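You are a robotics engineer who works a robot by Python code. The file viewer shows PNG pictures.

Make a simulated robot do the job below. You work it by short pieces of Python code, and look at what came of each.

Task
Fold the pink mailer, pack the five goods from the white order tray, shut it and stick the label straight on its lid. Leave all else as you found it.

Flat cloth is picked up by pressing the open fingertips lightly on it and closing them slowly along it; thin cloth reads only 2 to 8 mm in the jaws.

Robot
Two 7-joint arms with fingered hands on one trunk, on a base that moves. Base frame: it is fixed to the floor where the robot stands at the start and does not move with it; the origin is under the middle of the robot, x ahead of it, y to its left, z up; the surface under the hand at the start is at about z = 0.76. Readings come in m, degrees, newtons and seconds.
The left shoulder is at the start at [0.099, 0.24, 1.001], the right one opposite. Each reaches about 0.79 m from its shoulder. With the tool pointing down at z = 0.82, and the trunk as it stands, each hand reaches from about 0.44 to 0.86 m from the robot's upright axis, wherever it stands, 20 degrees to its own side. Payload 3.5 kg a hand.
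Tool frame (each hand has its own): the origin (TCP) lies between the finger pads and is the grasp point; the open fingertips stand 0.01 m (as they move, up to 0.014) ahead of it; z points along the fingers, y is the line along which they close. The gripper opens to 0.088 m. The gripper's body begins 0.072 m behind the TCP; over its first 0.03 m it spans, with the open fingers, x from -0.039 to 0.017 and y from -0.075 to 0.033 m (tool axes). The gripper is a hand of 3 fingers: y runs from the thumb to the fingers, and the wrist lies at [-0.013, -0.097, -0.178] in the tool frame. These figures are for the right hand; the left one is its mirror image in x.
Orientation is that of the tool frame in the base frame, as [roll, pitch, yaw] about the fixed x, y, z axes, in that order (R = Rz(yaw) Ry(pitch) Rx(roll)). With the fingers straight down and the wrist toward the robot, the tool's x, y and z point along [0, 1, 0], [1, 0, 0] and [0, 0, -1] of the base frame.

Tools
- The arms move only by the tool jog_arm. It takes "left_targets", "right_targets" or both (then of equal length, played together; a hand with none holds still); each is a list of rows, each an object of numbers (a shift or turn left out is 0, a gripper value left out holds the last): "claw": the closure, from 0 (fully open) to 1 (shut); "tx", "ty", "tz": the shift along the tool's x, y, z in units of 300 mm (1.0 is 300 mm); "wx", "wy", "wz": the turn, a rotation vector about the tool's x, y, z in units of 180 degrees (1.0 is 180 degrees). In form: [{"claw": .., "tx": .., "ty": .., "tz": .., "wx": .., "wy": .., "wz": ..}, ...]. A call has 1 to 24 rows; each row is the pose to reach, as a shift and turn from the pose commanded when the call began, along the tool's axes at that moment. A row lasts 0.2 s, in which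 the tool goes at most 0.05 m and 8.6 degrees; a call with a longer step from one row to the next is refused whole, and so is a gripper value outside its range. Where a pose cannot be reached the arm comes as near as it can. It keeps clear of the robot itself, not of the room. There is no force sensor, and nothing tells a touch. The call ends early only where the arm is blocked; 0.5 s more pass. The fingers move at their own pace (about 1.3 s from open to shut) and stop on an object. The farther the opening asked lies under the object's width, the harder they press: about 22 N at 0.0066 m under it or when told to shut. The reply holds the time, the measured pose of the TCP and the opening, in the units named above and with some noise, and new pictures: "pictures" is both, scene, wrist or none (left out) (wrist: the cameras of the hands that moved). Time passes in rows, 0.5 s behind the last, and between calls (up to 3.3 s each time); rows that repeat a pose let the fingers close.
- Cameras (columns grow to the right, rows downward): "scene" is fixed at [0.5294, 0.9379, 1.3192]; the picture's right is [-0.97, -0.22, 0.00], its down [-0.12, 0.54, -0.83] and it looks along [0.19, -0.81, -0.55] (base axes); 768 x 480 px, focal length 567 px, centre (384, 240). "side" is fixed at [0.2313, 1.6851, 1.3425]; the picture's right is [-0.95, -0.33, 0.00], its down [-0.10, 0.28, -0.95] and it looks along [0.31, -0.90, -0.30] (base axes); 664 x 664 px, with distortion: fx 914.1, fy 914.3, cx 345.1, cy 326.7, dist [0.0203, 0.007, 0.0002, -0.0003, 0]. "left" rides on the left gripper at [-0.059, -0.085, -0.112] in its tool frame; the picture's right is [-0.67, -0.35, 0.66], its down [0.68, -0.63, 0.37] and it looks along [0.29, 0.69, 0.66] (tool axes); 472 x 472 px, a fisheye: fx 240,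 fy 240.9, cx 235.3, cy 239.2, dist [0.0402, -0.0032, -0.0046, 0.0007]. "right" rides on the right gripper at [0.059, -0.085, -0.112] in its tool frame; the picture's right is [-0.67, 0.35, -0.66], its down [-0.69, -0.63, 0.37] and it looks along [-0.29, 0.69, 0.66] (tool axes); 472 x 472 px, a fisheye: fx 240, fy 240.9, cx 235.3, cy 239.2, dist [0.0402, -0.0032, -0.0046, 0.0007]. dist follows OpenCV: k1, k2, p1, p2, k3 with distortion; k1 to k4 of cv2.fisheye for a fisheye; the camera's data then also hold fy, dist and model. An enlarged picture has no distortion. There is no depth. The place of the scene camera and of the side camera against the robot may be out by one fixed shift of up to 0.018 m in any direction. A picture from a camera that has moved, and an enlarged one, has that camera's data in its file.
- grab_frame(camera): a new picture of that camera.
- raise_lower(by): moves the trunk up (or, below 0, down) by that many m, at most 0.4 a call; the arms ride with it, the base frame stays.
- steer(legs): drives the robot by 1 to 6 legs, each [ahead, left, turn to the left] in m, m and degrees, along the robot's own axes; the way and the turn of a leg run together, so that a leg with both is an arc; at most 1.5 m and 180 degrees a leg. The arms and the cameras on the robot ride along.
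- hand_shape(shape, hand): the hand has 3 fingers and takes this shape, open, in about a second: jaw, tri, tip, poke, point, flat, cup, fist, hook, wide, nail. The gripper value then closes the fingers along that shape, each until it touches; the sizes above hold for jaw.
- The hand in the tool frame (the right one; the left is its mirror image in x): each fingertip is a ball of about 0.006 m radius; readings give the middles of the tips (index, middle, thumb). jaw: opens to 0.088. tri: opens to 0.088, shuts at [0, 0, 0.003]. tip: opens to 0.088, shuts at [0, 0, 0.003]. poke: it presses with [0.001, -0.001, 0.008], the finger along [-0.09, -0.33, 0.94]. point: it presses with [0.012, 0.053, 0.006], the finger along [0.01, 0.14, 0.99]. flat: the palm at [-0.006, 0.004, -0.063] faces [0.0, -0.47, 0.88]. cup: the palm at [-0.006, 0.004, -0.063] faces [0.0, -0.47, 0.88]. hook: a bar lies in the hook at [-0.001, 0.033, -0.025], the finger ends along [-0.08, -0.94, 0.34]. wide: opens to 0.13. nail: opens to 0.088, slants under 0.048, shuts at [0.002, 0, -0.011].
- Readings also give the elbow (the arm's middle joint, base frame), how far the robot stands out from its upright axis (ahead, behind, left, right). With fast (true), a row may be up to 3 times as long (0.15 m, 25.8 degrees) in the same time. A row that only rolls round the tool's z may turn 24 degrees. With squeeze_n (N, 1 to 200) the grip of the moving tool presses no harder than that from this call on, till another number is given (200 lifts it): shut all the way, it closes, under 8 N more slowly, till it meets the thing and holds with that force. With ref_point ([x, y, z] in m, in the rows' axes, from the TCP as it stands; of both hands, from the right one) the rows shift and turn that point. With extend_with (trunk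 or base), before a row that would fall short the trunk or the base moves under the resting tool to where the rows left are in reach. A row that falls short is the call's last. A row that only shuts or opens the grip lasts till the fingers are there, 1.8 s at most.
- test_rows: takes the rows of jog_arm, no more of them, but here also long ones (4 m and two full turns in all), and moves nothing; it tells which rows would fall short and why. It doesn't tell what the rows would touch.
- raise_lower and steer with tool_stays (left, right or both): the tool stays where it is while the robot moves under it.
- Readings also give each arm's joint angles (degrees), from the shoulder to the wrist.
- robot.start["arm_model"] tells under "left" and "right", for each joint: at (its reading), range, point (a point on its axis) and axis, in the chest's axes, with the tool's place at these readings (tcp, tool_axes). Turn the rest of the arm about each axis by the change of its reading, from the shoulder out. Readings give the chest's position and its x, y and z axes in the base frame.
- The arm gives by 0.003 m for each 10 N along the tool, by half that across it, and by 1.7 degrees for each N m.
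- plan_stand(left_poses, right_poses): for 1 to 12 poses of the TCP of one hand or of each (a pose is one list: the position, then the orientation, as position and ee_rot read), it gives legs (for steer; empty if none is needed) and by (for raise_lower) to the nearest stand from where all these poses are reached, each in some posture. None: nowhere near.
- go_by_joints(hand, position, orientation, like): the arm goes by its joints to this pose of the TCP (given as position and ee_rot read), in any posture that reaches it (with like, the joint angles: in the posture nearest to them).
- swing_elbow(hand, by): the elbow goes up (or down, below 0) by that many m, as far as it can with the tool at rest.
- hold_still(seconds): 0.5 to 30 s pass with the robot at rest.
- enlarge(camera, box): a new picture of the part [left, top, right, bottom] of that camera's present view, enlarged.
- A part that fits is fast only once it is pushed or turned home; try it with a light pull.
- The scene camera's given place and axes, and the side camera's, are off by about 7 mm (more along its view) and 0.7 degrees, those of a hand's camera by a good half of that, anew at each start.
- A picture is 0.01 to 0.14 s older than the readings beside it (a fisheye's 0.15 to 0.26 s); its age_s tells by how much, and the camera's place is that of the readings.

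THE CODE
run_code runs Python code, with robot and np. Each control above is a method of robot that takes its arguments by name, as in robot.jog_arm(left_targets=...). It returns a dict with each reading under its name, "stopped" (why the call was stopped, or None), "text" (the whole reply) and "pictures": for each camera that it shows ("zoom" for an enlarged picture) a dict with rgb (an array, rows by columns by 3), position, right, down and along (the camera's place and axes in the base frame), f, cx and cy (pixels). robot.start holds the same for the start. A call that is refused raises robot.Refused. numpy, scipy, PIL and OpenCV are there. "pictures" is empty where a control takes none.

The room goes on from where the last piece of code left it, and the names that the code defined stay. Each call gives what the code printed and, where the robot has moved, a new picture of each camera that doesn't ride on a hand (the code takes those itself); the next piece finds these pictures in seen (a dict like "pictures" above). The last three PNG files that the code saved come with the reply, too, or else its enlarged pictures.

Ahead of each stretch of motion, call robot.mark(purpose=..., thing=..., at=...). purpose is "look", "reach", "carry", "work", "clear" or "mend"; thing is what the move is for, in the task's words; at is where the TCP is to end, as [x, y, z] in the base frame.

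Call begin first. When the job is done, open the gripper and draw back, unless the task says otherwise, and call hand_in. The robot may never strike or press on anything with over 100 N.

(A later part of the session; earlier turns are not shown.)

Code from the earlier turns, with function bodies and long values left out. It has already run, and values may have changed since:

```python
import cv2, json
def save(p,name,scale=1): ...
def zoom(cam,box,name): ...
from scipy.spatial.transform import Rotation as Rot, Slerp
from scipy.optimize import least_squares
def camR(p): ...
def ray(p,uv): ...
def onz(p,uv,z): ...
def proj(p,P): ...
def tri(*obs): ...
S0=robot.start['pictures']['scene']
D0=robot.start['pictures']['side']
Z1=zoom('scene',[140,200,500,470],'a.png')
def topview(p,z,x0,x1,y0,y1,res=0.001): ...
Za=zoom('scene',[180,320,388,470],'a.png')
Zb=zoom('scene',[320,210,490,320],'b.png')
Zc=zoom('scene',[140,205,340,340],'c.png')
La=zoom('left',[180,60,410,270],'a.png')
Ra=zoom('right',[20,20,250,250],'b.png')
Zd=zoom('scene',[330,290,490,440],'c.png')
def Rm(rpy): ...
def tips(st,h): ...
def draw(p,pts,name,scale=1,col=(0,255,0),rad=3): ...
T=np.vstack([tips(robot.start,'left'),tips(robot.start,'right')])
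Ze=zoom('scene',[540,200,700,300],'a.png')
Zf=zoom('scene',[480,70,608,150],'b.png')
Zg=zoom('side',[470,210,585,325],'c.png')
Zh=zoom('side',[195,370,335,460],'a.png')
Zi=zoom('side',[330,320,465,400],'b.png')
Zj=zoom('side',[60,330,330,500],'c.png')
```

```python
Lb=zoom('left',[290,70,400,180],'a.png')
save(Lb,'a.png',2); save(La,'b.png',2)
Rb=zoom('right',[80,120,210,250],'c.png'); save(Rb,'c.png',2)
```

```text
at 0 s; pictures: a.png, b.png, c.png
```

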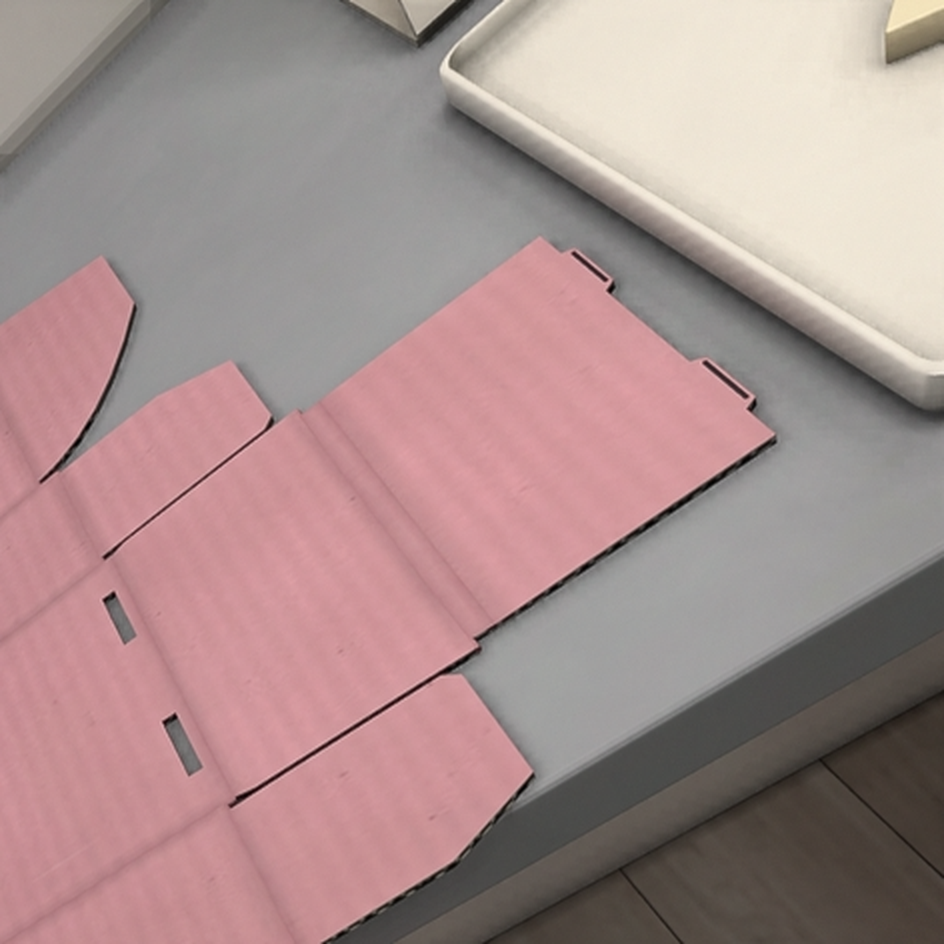

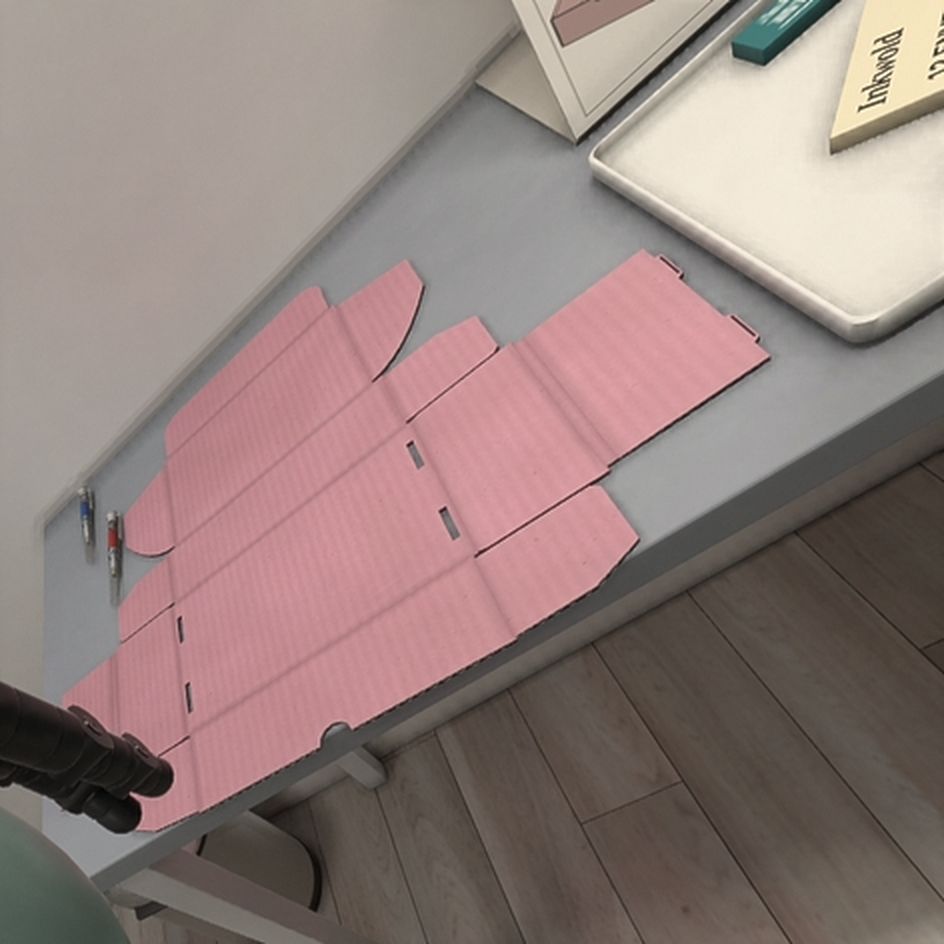

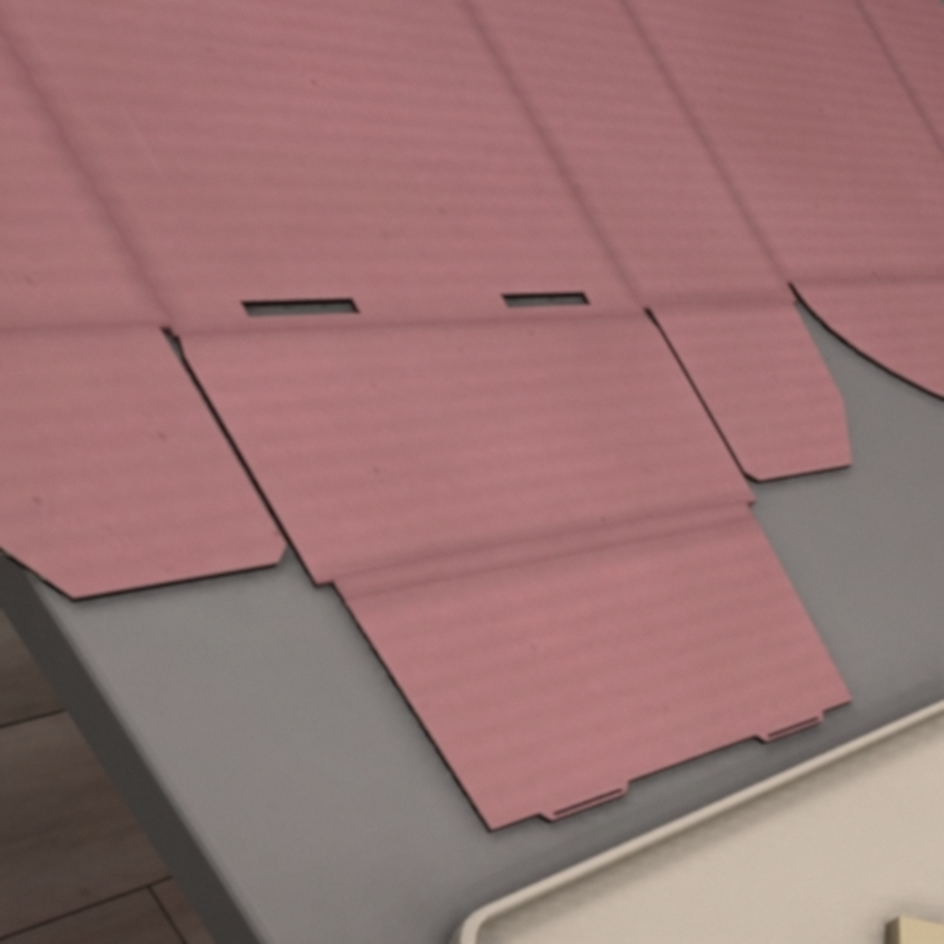

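```python
def corr(p,c):
    q=dict(p); R=camR(p); dR=Rot.from_rotvec(c[:3]).as_matrix()
    R2=dR@R; q['right'],q['down'],q['along']=R2; q['position']=np.array(p['position'])+R.T@c[3:6]
    return q
h=lambda a,b:(a/2,b/2)
feat={
'LtipB':[('scene',Za,(73,275)),('side',Zh,(35,373)),('right',Ra,(290,211))],
'LtipF':[('scene',Za,(323,433)),('side',Zh,(316,483)),('right',Ra,(197,169))],
'LslotB':[('scene',Za,(389,71.5)),('side',Zh,(413,259.5)),('left',La,h(181,629)),('right',Ra,(315,272))],
'LslotF':[('scene',Za,(524.5,141)),('side',Zh,(571,314)),('left',La,h(188.5,697)),('right',Ra,(266,257.5))],
'LearF':[('scene',Za,(589,348)),('side',Zh,(624,448))],
'LearB':[('scene',Za,(132,92)),('side',Zh,(100,259))],
'RtipB':[('scene',Zb,(381,57)),('side',Zi,(339,249)),('left',Lb,h(541,237)),('right',Rb,h(851,698))],
'RtipF':[('scene',Zb,(657,150)),('side',Zi,(612,320)),('left',Lb,h(776,436)),('right',Rb,h(491,828))],
'RslotB':[('scene',Zb,(235.5,252)),('side',Zi,(157,363)),('left',Lb,h(119.5,618)),('right',Rb,h(545.5,299))],
'RslotF':[('scene',Zb,(405,318)),('side',Zi,(317,409.5)),('left',Lb,h(182.5,744)),('right',Rb,h(300,307))],
'RearF':[('scene',Zb,(700,298)),('side',Zi,(620,411)),('left',Lb,h(533,771)),('right',Rb,h(76,597))],
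'RearB':[('scene',Zb,(162,102)),('side',Zi,(101,268)),('left',Lb,h(232,361)),('right',Rb,h(850,463))],
'Rwing':[('scene',Zc,(578,42)),('side',Zj,(584,136)),('left',Lb,h(104,256))],
'RwallF':[('scene',Zb,(588,245)),('side',Zi,(518,377)),('left',Lb,h(480,648)),('right',Rb,h(317,583))],
}
known=[('scene',Ze,(117,281),T[1]),('scene',Ze,(580,307),T[2]),('scene',Zf,(187,323),T[3]),('scene',Zf,(562,343),T[5]),
('side',Zg,(127,554),T[1]),('side',Zg,(533,577),T[2]),('side',Zg,(127,213),T[3])]
cams=['scene','side','left','right']
names=list(feat)
X0=np.array([onz(feat[n][0][1],feat[n][0][2],0.763)[:2] for n in names])
def res(x):
    C={c:x[6*i:6*i+6] for i,c in enumerate(cams)}; z=x[24]; X=x[25:].reshape(-1,2); r=[]
    for n,P in zip(names,X):
        for c,p,uv in feat[n]:
            s=1.0 if p is not Ra else 1.0
            r+=list((proj(corr(p,C[c]),[P[0],P[1],z])[0]-uv)/s)
    for c,p,uv,P in known:
        r+=list((proj(corr(p,C[c]),P)[0]-uv)/4)
    for c in cams:
        k=1 if c in('scene','side') else 0.55
        r+=list(C[c][:3]/np.radians(0.5*k))+list(C[c][3:]/(0.010 if k==1 else 0.0025))
    r.append((z-0.763)/0.005)
    return np.array(r)
sol=least_squares(res,np.r_[np.zeros(24),0.763,X0.ravel()])
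x=sol.x; CC={c:x[6*i:6*i+6] for i,c in enumerate(cams)}
for c in cams: print(c,np.degrees(CC[c][:3]),CC[c][3:])
print('z',x[24]); FX=dict(zip(names,x[25:].reshape(-1,2)))
for n in names: print(n,FX[n])
print(np.round(sol.fun,1))
cov=np.linalg.inv(sol.jac.T@sol.jac); print(np.sqrt(np.diag(cov))[24:29])
```

```text
scene [-0.1377 -0.3821 -0.2805] [0.0054 0.0038 0.0032]
side [0.377  0.1474 0.2075] [ 0.0053  0.0027 -0.0069]
left [ 0.174  -0.0264 -0.2471] [ 0.0036  0.001  -0.0003]
right [-0.4877  0.1659  0.0775] [ 0.0012 -0.0006 -0.004 ]
z 0.7641790467042023
LtipB [0.8598 0.5348]
LtipF [0.7398 0.5793]
LslotB [0.7817 0.4043]
LslotF [0.7125 0.431 ]
LearF [0.6588 0.5246]
LearB [0.8843 0.44  ]
RtipB [0.6801 0.0615]
RtipF [0.5595 0.1071]
RslotB [0.7073 0.21  ]
RslotF [0.638  0.2363]
RearF [0.5352 0.201 ]
RearB [0.7613 0.1157]
Rwing [0.8848 0.0842]
RwallF [0.5786 0.1774]
[-0.1 -0.   0.1  0.2  0.5 -0.1  0.2  0.1 -0.3 -1.1 -0.8 -0.7  0.2 -0.3 -0.2  0.2 -0.3 -0.3 -0.8  0.2 -0.1 -0.   0.1  0.7 -0.2 -0.2  0.5  0.8  0.1 -0.2 -0.1
  0.4 -0.3  0.1  0.3 -0.2  0.  -0.4  0.1 -0.3 -0.   0.6  0.2 -0.1  0.1 -0.1 -0.2  0.1  0.1  0.4  0.2  0.1  0.1 -0.  -0.3  0.4  0.3 -0.2 -0.1  0.1 -0.1  0.5
  0.2  0.5  0.1  0.1  0.6  0.2 -0.8  0.1  0.2  0.4  0.4  0.1 -0.2  0.2 -0.2  0.   0.3  0.2 -0.1 -0.1  0.3 -0.2  0.7 -0.2 -0.9 -0.1 -0.3  0.   0.2  0.6 -0.
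 -1.7 -0.1 -0.6 -0.4 -0.5  0.1  0.4  0.4 -0.3 -0.7 -0.2  0.1 -0.7  0.9  0.6 -0.2 -0.7  0.   0.9 -0.3 -0.8 -0.6  0.5  0.4  0.3  0.8  0.3  0.4  0.5  0.3 -0.7
  0.6 -0.1 -0.9  1.4  0.4 -0.1 -1.8  0.6  0.3  0.5 -0.2 -1.6  0.2]
[0.0012 0.0022 0.0017 0.0018 0.0016]
at 0 s; pictures: none, as the robot has not moved
```

```python
def C(p,cam): return corr(p,CC[cam])
ZT=0.761; ZC=0.7642
O2=(FX['LslotB']+FX['LslotF']+FX['RslotB']+FX['RslotF'])/4
vv=(FX['LtipB']+FX['LtipF']-FX['RtipB']-FX['RtipF']); vv/=np.linalg.norm(vv)
TH=np.arctan2(-vv[0],vv[1]); print(O2,np.degrees(TH))
def Rz(a): return Rot.from_euler('z',a).as_matrix()
OM=np.array([O2[0],O2[1],ZT]); RM=Rz(TH)
def toM(P): return (np.array(P)-OM)@RM
def frM(p): return OM+np.array(p,float)@RM.T
def mz(p,cam,uv,z=0.0032): return toM(onz(C(p,cam),uv,ZT+z))
def topM(p,cam,z,u0,u1,v0,v1,res=0.0005,grid=0.05):
    us=np.arange(u1,u0,-res); vs=np.arange(v1,v0,-res)
    U,V=np.meshgrid(us,vs,indexing='ij')
    uv=proj(C(p,cam),frM(np.stack([U.ravel(),V.ravel(),np.full(U.size,z)],1))).astype(np.float32)
    im=cv2.remap(p['rgb'],uv[:,0].reshape(U.shape),uv[:,1].reshape(U.shape),cv2.INTER_CUBIC)
    if grid:
        ov=im.copy()
        for u in np.arange(np.ceil(u0/grid)*grid,u1,grid):
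            y=int(round((u1-u)/res)); cv2.line(ov,(0,y),(im.shape[1],y),(0,255,255),1); cv2.putText(im,'%d'%round(u*1000),(2,y-2),0,0.45,(255,255,0),1)
        for v in np.arange(np.ceil(v0/grid)*grid,v1,grid):
            xx=int(round((v1-v)/res)); cv2.line(ov,(xx,0),(xx,im.shape[0]),(0,255,255),1); cv2.putText(im,'%d'%round(v*1000),(xx+2,12),0,0.45,(255,255,0),1)
        im=cv2.addWeighted(im,0.75,ov,0.25,0)
    return im
pts={'Za':(Za,[(73,275),(323,433),(202,151),(472,302),(463,300),(207,153),(585,184),(321,48),(589,348),(656,322),(496,297),(495,285),(720,254),(728,256),(132,92),(204,132),(153,47),(95,294),(137,324),(235,388),(284,418),(360,63),(367,57),(418,82),(411,87),(493,130),(500,124),(556,152),(550,158)]),
'Zb':(Zb,[(381,57),(657,150),(271,132),(588,245),(581,242),(167,217),(497,345),(700,298),(702,345),(595,260),(663,411),(162,102),(100,121),(249,134),(30,167)]),
'Zc':(Zc,[(78,371),(155,414),(362,386),(354,398),(152,282),(147,277),(152,270),(87,228),(100,207),(345,62),(385,55),(450,79),(460,78),(472,80),(578,42),(652,68),(680,120),(670,156),(680,153)]),
'Zd':(Zd,[(447,198),(473,168),(436,180),(324,349),(571,44)])}
for k,(p,l) in pts.items():
    for uv in l: print(k,uv,np.round(mz(p,'scene',uv)[:2]*1000,1))
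save(topM(Z1,'scene',0.0032,-0.2,0.42,-0.36,0.36,0.0006),'a.png')
save(topM(S0,'scene',0.0,-0.25,0.5,-1.1,0.4,0.0012,0.1),'b.png')
```

```text
[0.7099 0.3204] -20.84253281062612
Za (73, 275) [ 63.8 253.8]
Za (323, 433) [-64.  252.6]
Za (202, 151) [ 70.2 181.5]
Za (472, 302) [-71.4 180.1]
Za (463, 300) [-68.  181.2]
Za (207, 153) [ 67.7 181.1]
Za (585, 184) [-71.9 109.6]
Za (321, 48) [ 72.  109.5]
Za (589, 348) [-120.4  172.8]
Za (656, 322) [-134.3  149.7]
Za (496, 297) [-77.4 173.3]
Za (495, 285) [-73.6 169.1]
Za (720, 254) [-136.7  109.8]
Za (728, 256) [-139.8  108.9]
Za (132, 92) [120.4 173.8]
Za (204, 132) [ 77.4 173.5]
Za (153, 47) [134.  149.5]
Za (95, 294) [ 49.8 255.3]
Za (137, 324) [ 25.9 256.2]
Za (235, 388) [-24.8 256.2]
Za (284, 418) [-48.3 255.7]
Za (360, 63) [ 51.3 107.2]
Za (367, 57) [ 51.3 102.7]
Za (418, 82) [ 22.5 102.2]
Za (411, 87) [ 23.  106.2]
Za (493, 130) [-22.2 106.6]
Za (500, 124) [-22.4 102.3]
Za (556, 152) [-51.6 102.1]
Za (550, 158) [-51.5 106.1]
Zb (381, 57) [  64.2 -252.2]
Zb (657, 150) [ -64.6 -252.8]
Zb (271, 132) [  71.1 -179.1]
Zb (588, 245) [ -71.5 -180.6]
Zb (581, 242) [ -68.4 -180.9]
Zb (167, 217) [  71.7 -108.2]
Zb (497, 345) [ -72.6 -109.1]
Zb (700, 298) [-121.  -173.9]
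Zb (702, 345) [-133.6 -149.2]
Zb (595, 260) [ -78.1 -173.6]
Zb (663, 411) [-138.2 -108.7]
Zb (162, 102) [ 120.9 -173.1]
Zb (100, 121) [ 133.6 -147.7]
Zb (249, 134) [  77.7 -173. ]
Zb (30, 167) [ 136.7 -106.1]
Zc (78, 371) [247.3 158.9]
Zc (155, 414) [198.9 159.1]
Zc (362, 386) [141.2 100.5]
Zc (354, 398) [138.5 107.7]
Zc (152, 282) [270.  101.8]
Zc (147, 277) [274.8 100.6]
Zc (152, 270) [277.  96.]
Zc (87, 228) [327.4  91.5]
Zc (100, 207) [336.   77.4]
Zc (345, 62) [335.6 -76.4]
Zc (385, 55) [323.3 -92.8]
Zc (450, 79) [278.4 -94.2]
Zc (460, 78) [274.8 -97.8]
Zc (472, 80) [268.3 -99.7]
Zc (578, 42) [ 247.8 -158.2]
Zc (652, 68) [ 198.7 -159.4]
Zc (680, 120) [ 156.1 -128.9]
Zc (670, 156) [ 140.4 -101.4]
Zc (680, 153) [ 138.  -106.1]
Zd (447, 198) [-138.3   10.8]
Zd (473, 168) [-138.7  -11.1]
Zd (436, 180) [-129.    4.]
Zd (324, 349) [-138.7  107.8]
Zd (571, 44) [-137.1 -109.2]
at 0 s; pictures: a.png, b.png
```

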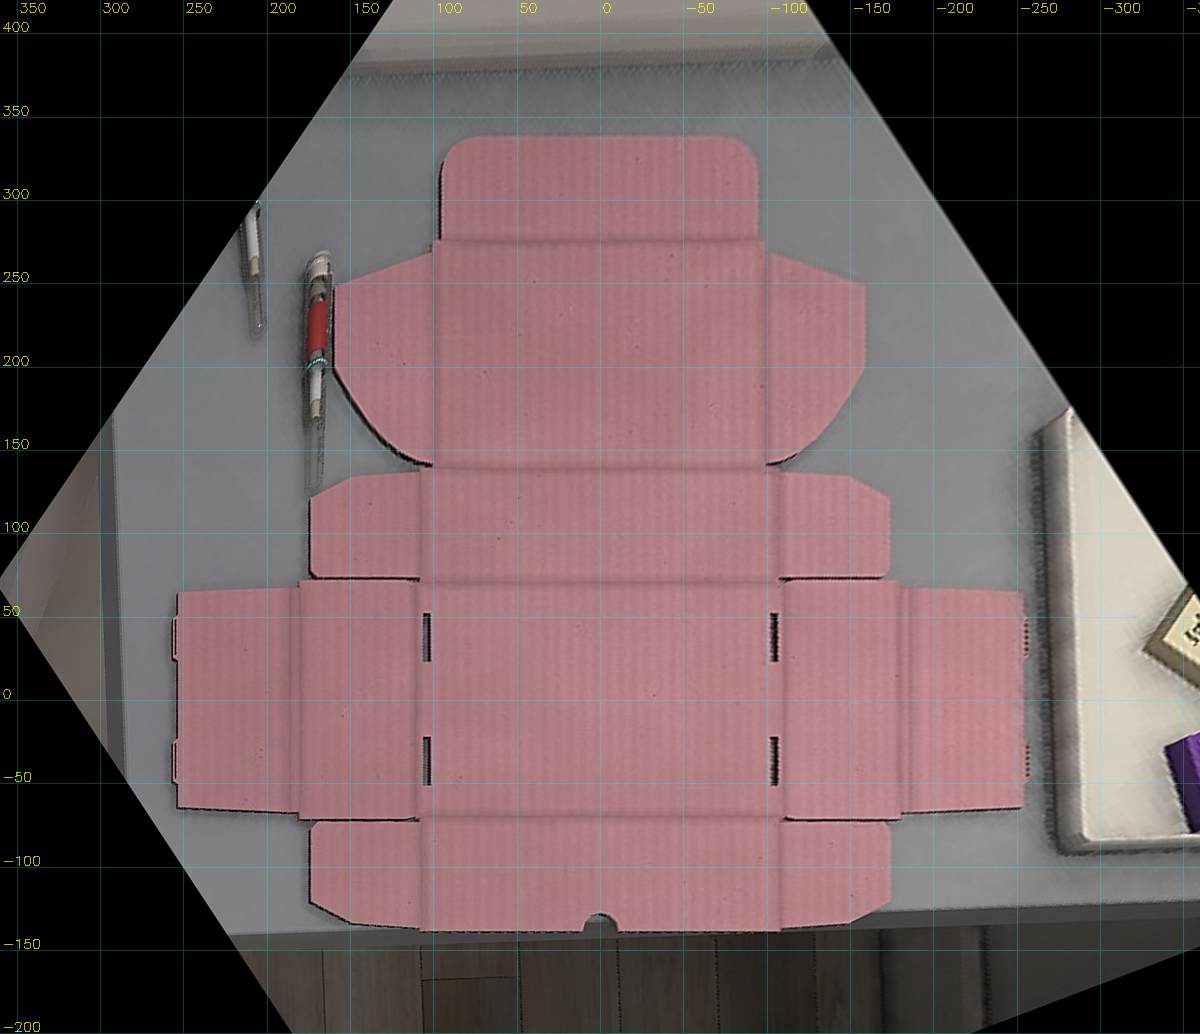

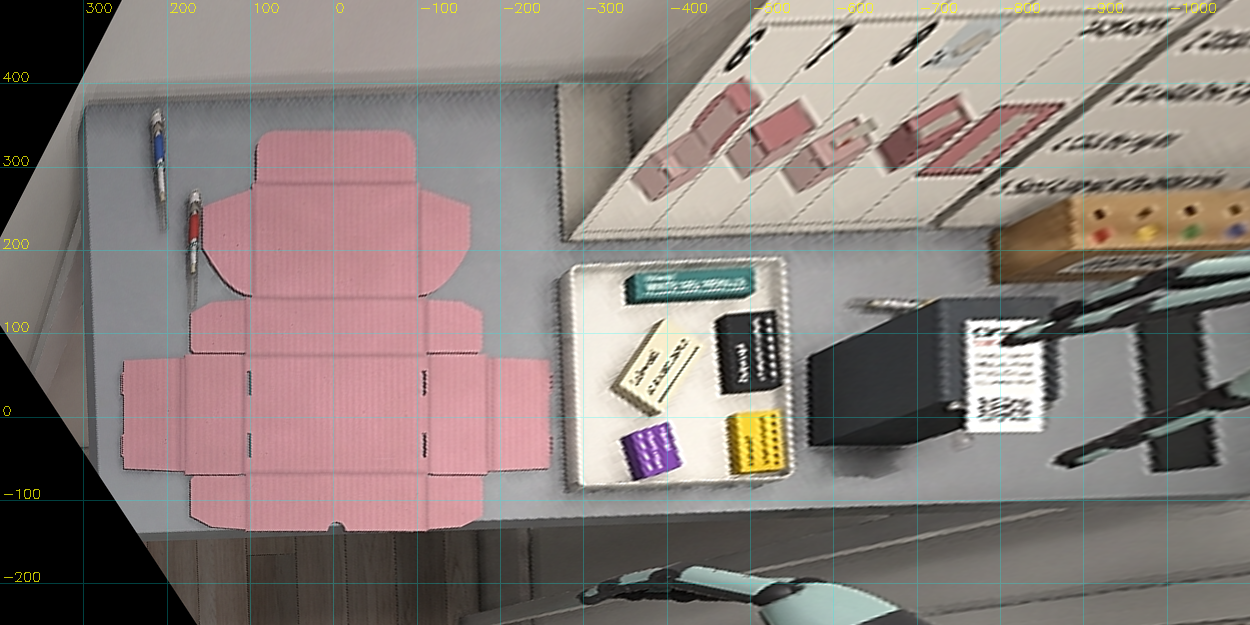

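```python
st=robot.start
pl=np.array(st['left_position']); Rl=Rm(st['left_ee_rot'])
for n,a,b in [('mid tip',(117,281),(127,554)),('DIP',(103,241),(110,507)),('PIP',(130,150),(120,411)),('MCP',(283,20),(228,287)),('thumb tip',(580,307),(533,577)),('IP',(577,248),(515,508)),('tMCP',(563,118),(488,395))]:
    X,e=tri((C(Ze,'scene'),a),(C(Zg,'side'),b)); print(n,np.round((X-pl)@Rl*1000,1),np.round(np.array(e)*1000,1))
print('robot in M',toM([0,0,0]),'scene',toM(S0['position']),'side',toM(D0['position']))
Zk=zoom('scene',[375,150,535,240],'a.png')
Zl=zoom('side',[380,290,540,360],'b.png')
Zm=zoom('scene',[455,100,575,180],'c.png')
```

```text
mid tip [10.7 49.7  1.9] [0.3 0.3]
DIP [ 13.5  54.5 -10.4] [0.2 0.2]
PIP [ 15.6  53.  -36. ] [0.4 0.4]
MCP [ 12.6  28.2 -69.4] [0.1 0.1]
thumb tip [ -0.6 -49.6   1.4] [0. 0.]
IP [  3.5 -44.1 -16.7] [0.5 0.5]
tMCP [ -3.8 -35.2 -43.6] [0.3 0.3]
robot in M [-0.5494 -0.552  -0.761 ] scene [-0.3884  0.5129  0.5582] side [-0.9328  1.1051  0.5815]
at 0 s; pictures: a.png, b.png, c.png
```

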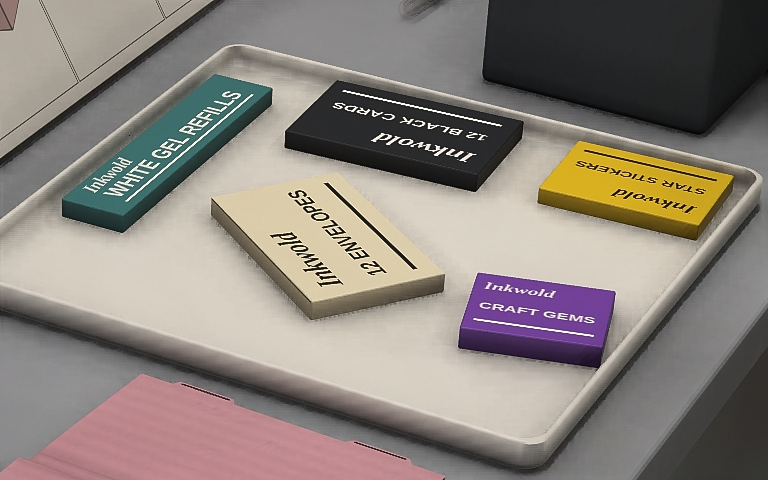

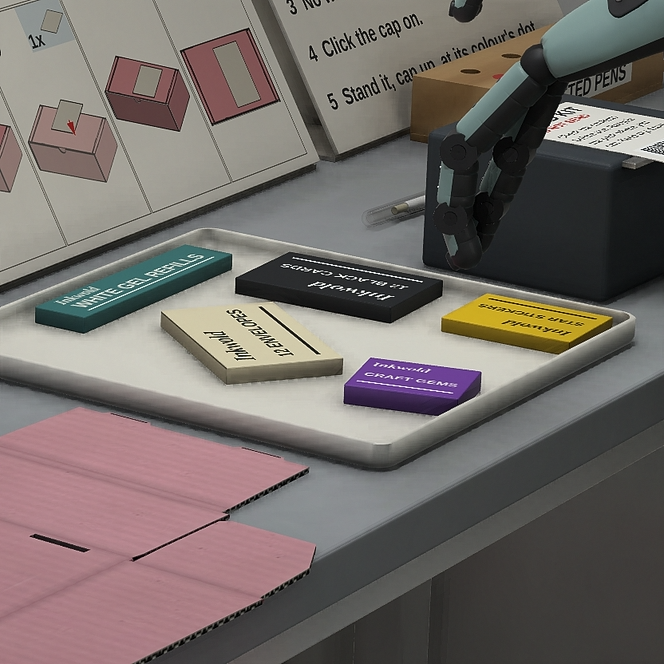

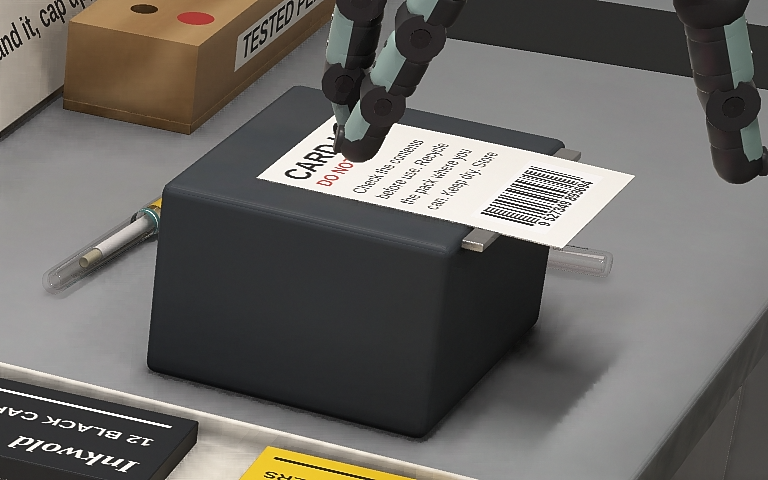

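```python
G={'teal':([(217,74),(272,87),(122,214),(62,199)],[(187,244),(232,253),(80,316),(35,307)]),
'black':([(335,81),(523,121),(477,176),(285,132)],[(283,254),(442,281),(394,306),(235,278)]),
'yellow':([(579,141),(734,176),(696,226),(539,190)],[(483,292),(612,317),(571,339),(442,315)]),
'beige':([(211,198),(335,173),(445,275),(311,304)],[(161,311),(265,302),(343,359),(225,369)]),
'purple':([(477,273),(616,291),(602,347),(459,328)],[(370,357),(481,372),(459,398),(344,383)])}
GP={}
for n,(a,b) in G.items():
    P=np.array([toM(tri((C(Zk,'scene'),i),(C(Zl,'side'),j))[0]) for i,j in zip(a,b)])
    zz=P[:,2].mean(); P2=np.array([mz(Zk,'scene',i,zz) for i in a]); GP[n]=P2
    print(n,'z',np.round(P[:,2]*1000,1),'c',np.round(P2.mean(0)*1000,1),'sides',np.round([1000*np.linalg.norm(P2[i]-P2[i-1]) for i in range(4)],1),'ang',np.round([np.degrees(np.arctan2(*(P2[i]-P2[i-1])[[1,0]])) for i in range(4)],1))
print('label',toM(tri((C(Zm,'scene'),(635,176)),(C(Zg,'side'),(537,395)))[0]),toM(tri((C(Zm,'scene'),(563,248)),(C(Zg,'side'),(443,434)))[0]))
AM=robot.start['arm_model']
def fk_chest(h,q,allpts=False):
    m=AM[h]; R=np.eye(3); t=np.zeros(3); pts=[]; axs=[]
    for i in range(7):
        a=np.array(m['axis'][i]); a=a/np.linalg.norm(a); p=np.array(m['point'][i])
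        pts.append(R@p+t); axs.append(R@a)
        Ri=Rot.from_rotvec(a*np.radians(q[i]-m['at'][i])).as_matrix()
        t=R@(p-Ri@p)+t; R=R@Ri
    P=R@np.array(m['tcp'])+t; Rt=R@np.array(m['tool_axes']).T
    return (P,Rt,np.array(pts),np.array(axs)) if allpts else (P,Rt)
cp=np.array(st['chest position']); cA=np.array(st['chest axes']).T
for hh in('left','right'):
    P,Rt,pts,_=fk_chest(hh,st[hh+'_joint angles'],True); print(cp+cA@P,(cA@Rt).round(3)); print(cp+pts@cA.T)
```

```text
teal z [12.8 12.9 14.3 12.5] c [ 146.3 -410.7   13.1] sides [140.2  27.7 139.5  28.1] ang [ -87.3 -175.9   92.9    5.4]
black z [12.8 12.1 13.2 12.8] c [  68.1 -479.3   12.7] sides [57.7 89.3 58.9 89. ] ang [ -84.  -173.7   95.7    5.6]
yellow z [15.1 12.7 13.2 14.5] c [ -39.2 -484.2   13.9] sides [51.4 68.8 50.7 67.7] ang [ -84.9 -175.    93.8    5.6]
beige z [12.5 14.7 12.4 12.9] c [  49.8 -372.    13.1] sides [94.7 58.6 94.9 60. ] ang [ -35.1 -124.   145.7   55.8]
purple z [14.3 14.1 14.5 15.3] c [ -49.6 -363.1   14.6] sides [44.7 54.9 44.5 54.7] ang [ -73.1 -161.8  106.6   18.3]
label [-0.069  -0.6638  0.0741] [-0.0698 -0.5886  0.0743]
[0.3907 0.3973 0.966 ] [[ 0.001  1.     0.004]
 [ 1.    -0.001  0.002]
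 [ 0.002  0.004 -1.   ]]
[[0.1057 0.1725 0.9971]
 [0.0992 0.2395 1.0007]
 [0.085  0.3286 0.9985]
 [0.0753 0.5409 1.0096]
 [0.1533 0.5154 1.0593]
 [0.2932 0.4098 1.1435]
 [0.3264 0.4099 1.0997]]
[0.4604 0.0342 0.968 ] [[ 0.     1.     0.002]
 [ 1.    -0.     0.001]
 [ 0.001  0.002 -1.   ]]
[[ 0.1056 -0.1735  0.9971]
 [ 0.1281 -0.2304  1.0255]
 [ 0.1988 -0.2476  1.0791]
 [ 0.3707 -0.2598  1.204 ]
 [ 0.3841 -0.1651  1.1958]
 [ 0.363   0.0215  1.1456]
 [ 0.3963  0.0215  1.1018]]
at 0 s; pictures: none, as the robot has not moved
```

```python
a=topM(Lb,'left',0.0,-0.17,-0.09,-0.26,-0.08,0.00015,0.01)
b=topM(Zd,'scene',0.0,-0.17,-0.09,0.04,0.22,0.00015,0.01)
save(np.vstack([a,b[:,:a.shape[1]]]),'a.png')
```

```text
at 0 s; pictures: a.png
```

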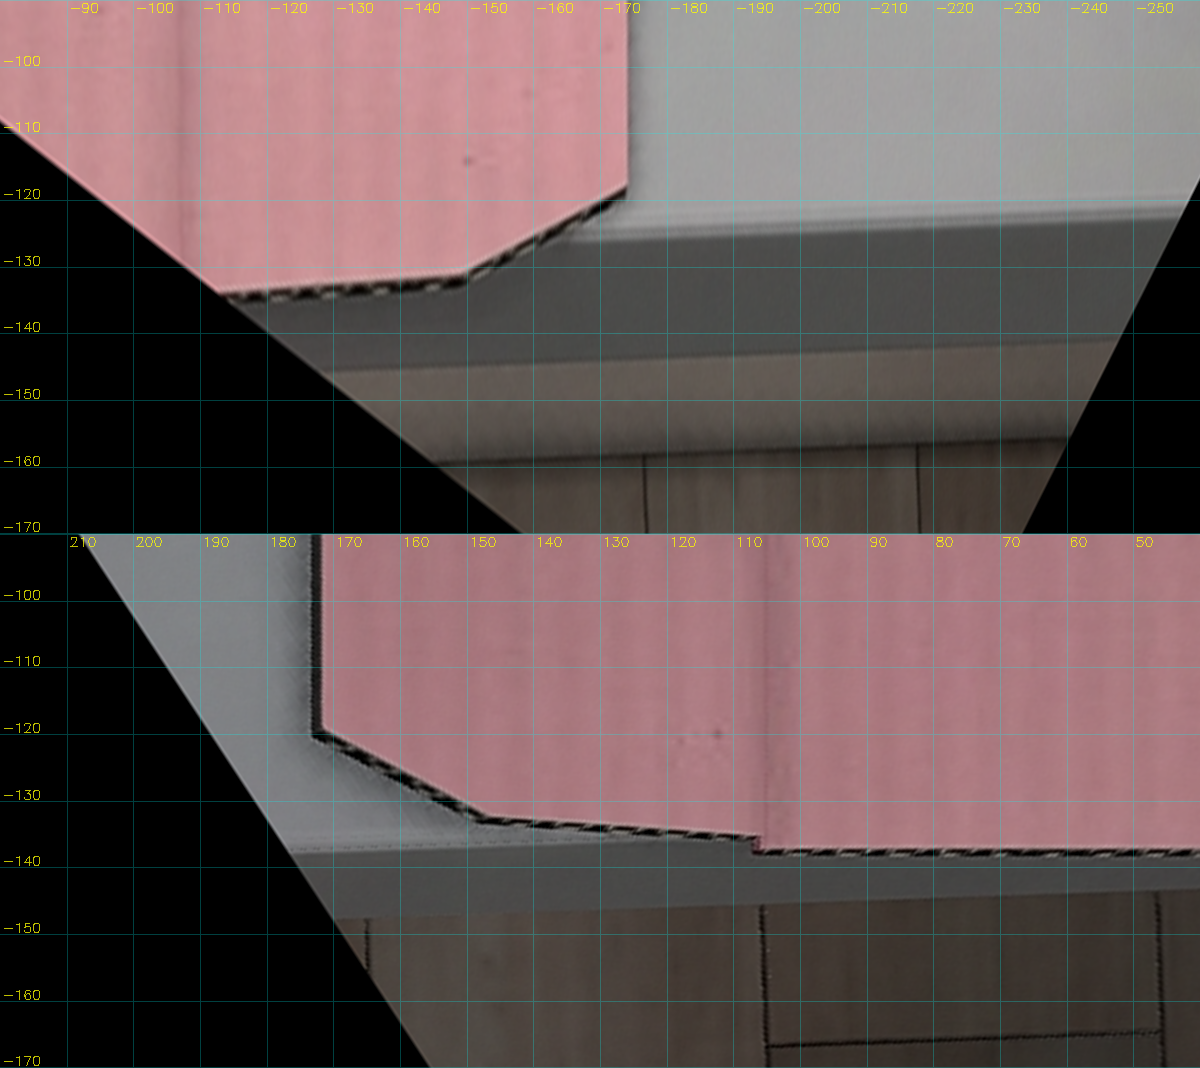

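```python
lib=r'''
import numpy as np, cv2
from scipy.spatial.transform import Rotation as Rot, Slerp
def rx(a): return Rot.from_euler('x',a,degrees=True).as_matrix()
def ry(a): return Rot.from_euler('y',a,degrees=True).as_matrix()
def rz(a): return Rot.from_euler('z',a,degrees=True).as_matrix()
RD=np.array([[0,1,0],[1,0,0],[0,0,-1.]]).T
def ori(yaw=0,tilt=0,lean=0):
    # M frame. yaw: heading of tool y; tilt>0: fingers point along the heading (thumb lower); lean: about the heading
    return rz(yaw)@rx(lean)@ry(-tilt)@RD
def rpy(R): return Rot.from_matrix(R).as_euler('xyz',degrees=True)
PAN={'base':(None,None,None,[(-70,-110.5),(70,-110.5),(70,110.5),(-70,110.5)]),
'front':('base',(-70,0),(0,1),[(-70,-108),(-70,108),(-138.5,108),(-138.5,-108)]),
'back':('base',(70,0),(0,-1),[(70,-108),(139,-108),(139,108),(70,108)]),
'lid':('back',(139,0),(0,-1),[(139,-100),(275.5,-100),(275.5,100),(139,100)]),
'tuck':('lid',(275.5,0),(0,-1),[(275.5,-95),(325,-93),(338,-77),(338,77),(325,93),(275.5,95)])}
for s,n in((1,'L'),(-1,'R')):
    for t,m,par in((-1,'F','front'),(1,'B','back')):
        PAN['e'+m+n]=(par,(0,107.5*s),(s,0),[(t*a,s*b) for a,b in[(73.5,107.5),(73.5,169),(77.5,173.5),(120.7,173.5),(134,149),(137,107.5)]])
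    PAN['wing'+n]=('lid',(0,100*s),(s,0),[(a,s*b) for a,b in[(141,100),(145,113),(156,129),(199,159),(247.5,159),(269,100)]])
    PAN['side'+n]=('base',(0,110.5*s),(s,0),[(a,s*b) for a,b in[(-71,110.5),(71,110.5),(71,180.5),(-71,180.5)]])
    PAN['spine'+n]=('side'+n,(0,180.5*s),(s,0),[(a,s*b) for a,b in[(-68,180.5),(68,180.5),(68,186.5),(-68,186.5)]])
    PAN['roll'+n]=('spine'+n,(0,186.5*s),(s,0),[(a,s*b) for a,b in[(-68,186.5),(68,186.5),(64,253),(-64,253)]])
HZ=1.6
def panT(n,A):
    par,p,a,_=PAN[n]
    if par is None:
        return rz(A.get('yaw',0))@ry(A.get('pitch',0))@rx(A.get('rollb',0)),np.array([A.get('du',0),A.get('dv',0),A.get('dz',0)],float)
    R,t=panT(par,A); p=np.array([p[0],p[1],HZ]); Ri=Rot.from_rotvec(np.array([a[0],a[1],0.])*np.radians(A.get(n,0))).as_matrix()
    return R@Ri,R@(p-Ri@p)+t
def pp(n,A,u,v,z=1.6):
    R,t=panT(n,A); return (R@np.array([u,v,z],float)+t)/1000
def poly(n,A,z=1.6):
    R,t=panT(n,A); return (np.array([[a,b,z] for a,b in PAN[n][3]],float)@R.T+t)/1000
def pdist(n,A,P):
    R,t=panT(n,A); Q=(np.atleast_2d(P)*1000-t)@R; c=np.array(PAN[n][3],np.float32)
    d2=np.array([max(0,-cv2.pointPolygonTest(c,(float(q[0]),float(q[1])),True)) for q in Q])
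    return np.hypot(d2,np.maximum(0,np.abs(Q[:,2]-1.6)-1.6))/1000
'''
exec(lib)
def ik(h,Pc,Rc,q0,it=60,qref=None):
    q=np.array(q0,float); rg=np.array(AM[h]['range'])
    for k in range(it):
        P,R,pts,ax=fk_chest(h,q,True)
        e=np.r_[Pc-P,0.25*Rot.from_matrix(Rc@R.T).as_rotvec()]
        if np.linalg.norm(e)<2e-5 and k>0: break
        J=np.vstack([np.cross(ax,P-pts).T,0.25*ax.T])
        w=np.ones(7); 
        for rep in range(2):
            Jw=J*w; dq=w*(Jw.T@np.linalg.solve(Jw@Jw.T+1e-4*np.eye(6),e))
            hit=((q<=rg[:,0]+2.01)&(dq<0))|((q>=rg[:,1]-2.01)&(dq>0))
            if not hit.any(): break
            w[hit]=0
        dq=np.degrees(dq); dq*=min(1,15/max(1e-9,np.abs(dq).max()))
        q=np.clip(q+dq,rg[:,0]+2,rg[:,1]-2)
    return q,np.linalg.norm(e)
def chestM(ub,vb=0,dz=0):
    return np.array([ub+0.0714,vb,1.0086-ZT+dz]),ry(19.1)
def ikM(h,p,R,q0,ch):
    c,A=ch; q,e=ik(h,A.T@(np.array(p)-c),A.T@R,q0)
    P,_,pts,_=fk_chest(h,q,True); return q,e,c+pts@A.T
def ikpath(h,poses,q0,ch,verbose=True):
    q=np.array(q0,float); c,A=ch; P,R=fk_chest(h,q); P=c+A@P; R=A@R
    for p2,R2 in poses:
        sl=Slerp([0,1],Rot.from_matrix([R,R2])); em=0
        for s in np.linspace(0,1,12)[1:]:
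            q,e,pts=ikM(h,P+s*(np.array(p2)-P),sl(s).as_matrix(),q,ch); em=max(em,e)
        P,R=np.array(p2,float),R2
        if verbose: print(np.round(P,3),'err %.3f/%.3f'%(e,em),np.round(q),'elbow',np.round(pts[3],2))
    return q
for ub in(-0.55,-0.6,-0.65):
    ch=chestM(ub); print('ub',ub)
    ikpath('left',[((0,0.035,0.012),ori(-90)),((0,0.035,0.012),ori(-90,0,-25)),((-0.07,0.05,0.05),ori(0)),((-0.1,0.2,0.02),ori(0,20)),((0.1,0.16,0.04),ori(-45)),((0,0.09,0.02),ori(-90))],st['left_joint angles'],ch)
    ikpath('right',[((-0.11,-0.085,0.0),ori(20,25)),((-0.03,-0.085,0.06),ori(20,0)),((0.1,-0.16,0.01),ori(90)),((0.25,-0.14,0.01),ori(45)),((0.0,-0.1,0.22),ori(45)),((0,-0.035,0.012),ori(90)),((0.146,-0.41,0.01),ori(0))],st['right_joint angles'],ch)
```

```text
ub -0.55
[0.    0.035 0.012] err 0.101/0.101 [-64. 145.  74. 108. 140. -31. -46.] elbow [-0.23  0.42  0.33]
[0.    0.035 0.012] err 0.140/0.140 [-64. 145.  74. 103. 162. -46. -42.] elbow [-0.23  0.42  0.33]
[-0.07  0.05  0.05] err 0.138/0.138 [-64. 145.  83. 133.  74. -75. 122.] elbow [-0.23  0.42  0.33]
[-0.1   0.2   0.02] err 0.016/0.141 [-64. 142.  58. 142.  37. -88. 148.] elbow [-0.25  0.44  0.32]
[0.1  0.16 0.04] err 0.053/0.053 [-64. 145.  72.  92. 118. -29.   1.] elbow [-0.23  0.42  0.33]
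[0.   0.09 0.02] err 0.065/0.065 [-64. 145.  73. 102. 148. -38. -52.] elbow [-0.23  0.42  0.33]
[-0.11  -0.085  0.   ] err 0.078/0.099 [ 168.  -21. -145.  142. -162.   75.    1.] elbow [-0.31  0.02  0.39]
[-0.03  -0.085  0.06 ] err 0.000/0.104 [ 128.   62. -111.  125. -139.   59. -108.] elbow [-0.18 -0.38  0.37]
[ 0.1  -0.16  0.01] err 0.000/0.063 [ 122.   44. -138.   60. -156.  -64.  -83.] elbow [-0.13 -0.31  0.33]
[ 0.25 -0.14  0.01] err 0.021/0.021 [ 110.   25. -145.   19. -154.  -56.  -40.] elbow [-0.12 -0.23  0.24]
[ 0.   -0.1   0.22] err 0.076/0.076 [ 160.   54. -145.   96. -162.  -36.  -41.] elbow [-0.24 -0.33  0.48]
[ 0.    -0.035  0.012] err 0.000/0.063 [ 134.   40. -136.   92. -162.  -32.  -84.] elbow [-0.15 -0.27  0.38]
[ 0.146 -0.41   0.01 ] err 0.045/0.045 [ 120.   68. -145.   71. -162.  -11.  -39.] elbow [-0.19 -0.42  0.33]
ub -0.6
[0.    0.035 0.012] err 0.128/0.128 [-64. 145.  74. 103. 145. -32. -52.] elbow [-0.28  0.42  0.33]
[0.    0.035 0.012] err 0.168/0.168 [-64. 145.  74.  99. 162. -46. -44.] elbow [-0.28  0.42  0.33]
[-0.07  0.05  0.05] err 0.148/0.156 [-64. 145.  82. 126.  72. -68. 114.] elbow [-0.28  0.42  0.33]
[-0.1   0.2   0.02] err 0.000/0.153 [-64. 141.  60. 136.  37. -81. 142.] elbow [-0.3   0.44  0.32]
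[0.1  0.16 0.04] err 0.088/0.088 [-64. 145.  72.  88. 122. -27.  -5.] elbow [-0.28  0.42  0.33]
[0.   0.09 0.02] err 0.094/0.094 [-64. 145.  73.  98. 152. -39. -57.] elbow [-0.28  0.42  0.33]
[-0.11  -0.085  0.   ] err 0.083/0.083 [ 159.    2. -145.  132. -162.   70.  -27.] elbow [-0.29 -0.06  0.43]
[-0.03  -0.085  0.06 ] err 0.000/0.077 [ 123.   60. -106.  114. -133.   56. -118.] elbow [-0.22 -0.37  0.35]
[ 0.1  -0.16  0.01] err 0.000/0.149 [ 110.   32. -134.   26. -147.  -87.  -72.] elbow [-0.17 -0.26  0.25]
[ 0.25 -0.14  0.01] err 0.065/0.065 [ 110.   25. -145.   19. -155.  -53.  -40.] elbow [-0.17 -0.23  0.24]
[ 0.   -0.1   0.22] err 0.057/0.057 [ 155.   50. -145.   83. -162.  -45.  -35.] elbow [-0.27 -0.3   0.47]
[ 0.    -0.035  0.012] err 0.000/0.046 [ 129.   37. -134.   76. -162.  -43.  -79.] elbow [-0.18 -0.26  0.35]
[ 0.146 -0.41   0.01 ] err 0.029/0.032 [  98.   41. -145.    4. -162.  -61.  -10.] elbow [-0.19 -0.33  0.2 ]
ub -0.65
[0.    0.035 0.012] err 0.157/0.157 [-64. 145.  74.  99. 148. -32. -57.] elbow [-0.33  0.42  0.33]
[0.    0.035 0.012] err 0.199/0.199 [-64. 145.  74.  96. 162. -46. -45.] elbow [-0.33  0.42  0.33]
[-0.07  0.05  0.05] err 0.171/0.180 [-64. 145.  83. 119.  70. -62. 107.] elbow [-0.33  0.42  0.33]
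[-0.1   0.2   0.02] err 0.000/0.173 [-64. 144.  62. 125.  37. -72. 136.] elbow [-0.34  0.43  0.32]
[0.1  0.16 0.04] err 0.126/0.126 [-64. 145.  72.  85. 125. -25. -10.] elbow [-0.33  0.42  0.33]
[0.   0.09 0.02] err 0.126/0.126 [-64. 145.  73.  94. 154. -38. -61.] elbow [-0.33  0.42  0.33]
[-0.11  -0.085  0.   ] err 0.080/0.084 [  66.   71.  -58.  124. -162.   54. -129.] elbow [-0.35 -0.48  0.18]
[-0.03  -0.085  0.06 ] err 0.000/0.061 [ 119.   57. -102.  102. -126.   54. -130.] elbow [-0.26 -0.36  0.34]
[ 0.1  -0.16  0.01] err 0.040/0.115 [ 108.   30. -136.   19. -145.  -88.  -72.] elbow [-0.22 -0.26  0.24]
[ 0.25 -0.14  0.01] err 0.109/0.109 [ 110.   25. -145.   19. -155.  -50.  -40.] elbow [-0.22 -0.23  0.24]
[ 0.   -0.1   0.22] err 0.038/0.087 [ 151.   44. -145.   70. -162.  -52.  -31.] elbow [-0.29 -0.28  0.46]
[ 0.    -0.035  0.012] err 0.000/0.028 [ 122.   31. -131.   56. -162.  -57.  -72.] elbow [-0.22 -0.24  0.31]
[ 0.146 -0.41   0.01 ] err 0.099/0.099 [  93.   37. -145.    4. -162.  -61.   -8.] elbow [-0.24 -0.32  0.17]
at 0 s; pictures: none, as the robot has not moved
```

```python
def _rod(a,t):
    K=np.array([[0,-a[2],a[1]],[a[2],0,-a[0]],[-a[1],a[0],0]]); return np.eye(3)+np.sin(t)*K+(1-np.cos(t))*K@K
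_AM={h:dict(a=[np.array(a)/np.linalg.norm(a) for a in AM[h]['axis']],p=np.array(AM[h]['point']),q=np.array(AM[h]['at']),t=np.array(AM[h]['tcp']),R=Rot.from_matrix(np.array(AM[h]['tool_axes']).T).as_matrix()) for h in AM}
def fk_chest(h,q,allpts=False):
    m=_AM[h]; R=np.eye(3); t=np.zeros(3); pts=[]; axs=[]
    for i in range(7):
        a=m['a'][i]; p=m['p'][i]
        pts.append(R@p+t); axs.append(R@a)
        Ri=_rod(a,np.radians(q[i]-m['q'][i])); t=R@(p-Ri@p)+t; R=R@Ri
    P=R@m['t']+t; Rt=R@m['R']
    return (P,Rt,np.array(pts),np.array(axs)) if allpts else (P,Rt)
rng=np.random.default_rng(0)
def allsol(h,p,R,ch,n=60):
    rg=np.array(AM[h]['range']); out=[]
    for i in range(n):
        q,e,pts=ikM(h,p,R,rng.uniform(rg[:,0],rg[:,1]),ch)
        if e<1e-4:
            m=np.min(np.r_[q-rg[:,0],rg[:,1]-q]); out.append((m,q,pts[3]))
    out.sort(key=lambda a:-a[0]); sel=[]
    for o in out:
        if all(np.abs(o[1]-s[1]).max()>45 for s in sel): sel.append(o)
    return sel
import time; t0=time.time()
ch=chestM(-0.55)
for nm,p,R in [('hold y=-v',(0,0.035,0.012),ori(-90)),('hold -45',(0,0.035,0.012),ori(-45)),('front',(-0.07,0.05,0.05),ori(0)),('side',(-0.06,0.2,0.02),ori(0,20)),('roll',(0,0.14,0.12),ori(-90))]:
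    print(nm)
    for m,q,e in allsol('left',p,R,ch)[:6]: print('   ',round(m),np.round(q),np.round(e,2))
print(time.time()-t0)
```

```text
hold y=-v
    49 [  79.   45.  -51.   92. -111.   80.  123.] [-0.16  0.36  0.16]
    48 [110.  53. -99.  93. -63.  44. 121.] [-0.14  0.35  0.3 ]
    30 [  61.   11.   -7.   91.  104. -134.    4.] [-0.2   0.24  0.03]
    26 [109.  53. -97.  93. 138. -45. -35.] [-0.14  0.35  0.29]
    19 [ 129.   45. -128.   92.  -16.   32.   92.] [-0.14  0.3   0.37]
    7 [ 135.   39. -140.   92. -154.  -33.  -90.] [-0.15  0.26  0.39]
hold -45
    35 [  57.   22.  -22.  109.   75. -112.   43.] [-0.22  0.29  0.03]
    26 [ 128.   50. -121.  110. -128.   27. -120.] [-0.15  0.32  0.37]
    23 [ 130.   49. -124.  110.   64.  -25.   76.] [-0.15  0.31  0.37]
    17 [ 52.  -6.  -0. 108. 144. 133. 111.] [-0.26  0.17 -0.01]
    9 [  85.   52.  -66.  110. -139.   68. -163.] [-0.16  0.38  0.2 ]
    3 [  64.   36.  -36.  109. -161.   97.  169.] [-0.19  0.34  0.08]
front
    16 [ 150.   38. -130.  128.   76.  -59.  147.] [-0.19  0.24  0.46]
    15 [ 143.   43. -122.  129. -139.   68.  -72.] [-0.17  0.27  0.43]
    15 [  83.   43.  -59.  129.   92. -134.  140.] [-0.15  0.34  0.17]
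    9 [  75.   37.  -49.  128.  155.  148. -159.] [-0.16  0.33  0.12]
    6 [  45.  -17.  -15.  127.   39. -158.   77.] [-0.31  0.12 -0.01]
    2 [ 45. -15. -15. 127.  80. 162. 118.] [-0.31  0.12 -0.02]
side
    2 [-64. 141.  60. 138.  37. -83. 144.] [-0.25  0.44  0.32]
roll
    48 [ 92.  68. -59.  96. -86.  82. 113.] [-0.19  0.43  0.26]
    36 [ 128.   70. -111.   97.  -48.   59.  101.] [-0.2   0.41  0.37]
    31 [  72.   48.  -20.   95.  133. -117.    3.] [-0.18  0.39  0.15]
    13 [  69.   36.   -7.   95. -151.  138.   90.] [-0.17  0.35  0.11]
    7 [ 136.  -16.  124.   96.  -19. -145.  -78.] [-0.19  0.04  0.32]
    7 [ 121.   71. -101.   97.  157.  -62.  -41.] [-0.2   0.42  0.35]
7.143913984298706
at 0 s; pictures: none, as the robot has not moved
```

```python
robot.mark(purpose='reach',thing='pink mailer',at=[float(a) for a in frM([-0.1,0.035,0.2])])
r=robot.hand_shape(shape='nail',hand='right'); print(r['text'])
tgt=frM([-0.56,0.0,0])[:2]; x0,y0,h0=r['robot x, y, heading']; h0=np.radians(h0)
dth=TH-h0; d=Rz(h0)[:2,:2].T@(tgt-[x0,y0])
V=np.array([[np.sin(dth),-(1-np.cos(dth))],[1-np.cos(dth),np.sin(dth)]])/dth
a=np.linalg.solve(V,d); print(tgt,a,np.degrees(dth))
r=robot.steer(legs=[[float(a[0]),float(a[1]),float(np.degrees(dth))]]); print(r['text']); last=r
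print(toM([*r['robot x, y, heading'][:2],0]))
```

```text
t: 0.9
left_position: [0.3936, 0.3983, 0.9632]
left_ee_rot: [-179.9, 0.1, 89.9]
left_gripper_width: 0.0876
left_shape: jaw
left_fingertips: [[-0.0059, 0.0493, 0.002], [0.0093, 0.0492, 0.0031], [0.0004, -0.0495, 0.0004]]
left_joint angles: [-21.4, 84.4, 72.8, 131.2, 123.2, -102.2, 64.8]
left_elbow: [0.0762, 0.5403, 1.0088]
right_position: [0.4637, 0.0346, 0.9647]
right_ee_rot: [-179.9, 0.1, 90.0]
right_gripper_width: 0.0881
right_shape: nail
right_fingertips: [[0.0001, 0.049, 0.0019], [-0.0078, -0.0033, -0.0351], [-0.0003, -0.0501, 0.0006]]
right_joint angles: [142.7, 42.2, -88.4, 114.9, -123.8, 98.4, -105.9]
right_elbow: [0.3715, -0.2613, 1.2054]
trunk travel left (down, up): [-0.1, 0.355]
robot x, y, heading: [-0.0006, -0.0011, -0.1]
stands out: [0.521, 0.241, 0.61, 0.319]
chest position: [0.0714, 0.0011, 1.0086]
chest axes: [[0.9451, -0.0005, -0.3269], [0.0, 1.0, -0.0016], [0.3269, 0.0015, 0.9451]]
[0.1865 0.5197] [0.0899 0.5491] -20.74253281062612
t: 4.2
left_position: [0.6911, 0.7457, 0.9643]
left_ee_rot: [-179.9, 0.0, 69.3]
left_gripper_width: 0.0876
left_shape: jaw
left_fingertips: [[-0.0059, 0.0493, 0.002], [0.0093, 0.0492, 0.0031], [0.0004, -0.0495, 0.0004]]
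left_joint angles: [-21.5, 84.4, 73.0, 131.4, 123.3, -102.4, 64.9]
left_elbow: [0.446, 0.99, 1.0131]
right_position: [0.6288, 0.3802, 0.9664]
right_ee_rot: [-179.9, -0.1, 69.4]
right_gripper_width: 0.0881
right_shape: nail
right_fingertips: [[0.0001, 0.049, 0.0019], [-0.0083, -0.0033, -0.0392], [-0.0003, -0.0501, 0.0006]]
right_joint angles: [142.7, 42.3, -88.4, 115.0, -123.8, 98.4, -105.9]
right_elbow: [0.4399, 0.1384, 1.204]
trunk travel left (down, up): [-0.1, 0.354]
robot x, y, heading: [0.182, 0.5096, -20.8]
stands out: [0.52, 0.252, 0.609, 0.321]
chest position: [0.2499, 0.4869, 1.0091]
chest axes: [[0.8848, -0.3323, -0.3266], [0.3515, 0.9362, -0.0002], [0.3058, -0.1146, 0.9452]]
[-0.5606 -0.011  -0.761 ]
at 4 s; pictures: scene, side
```

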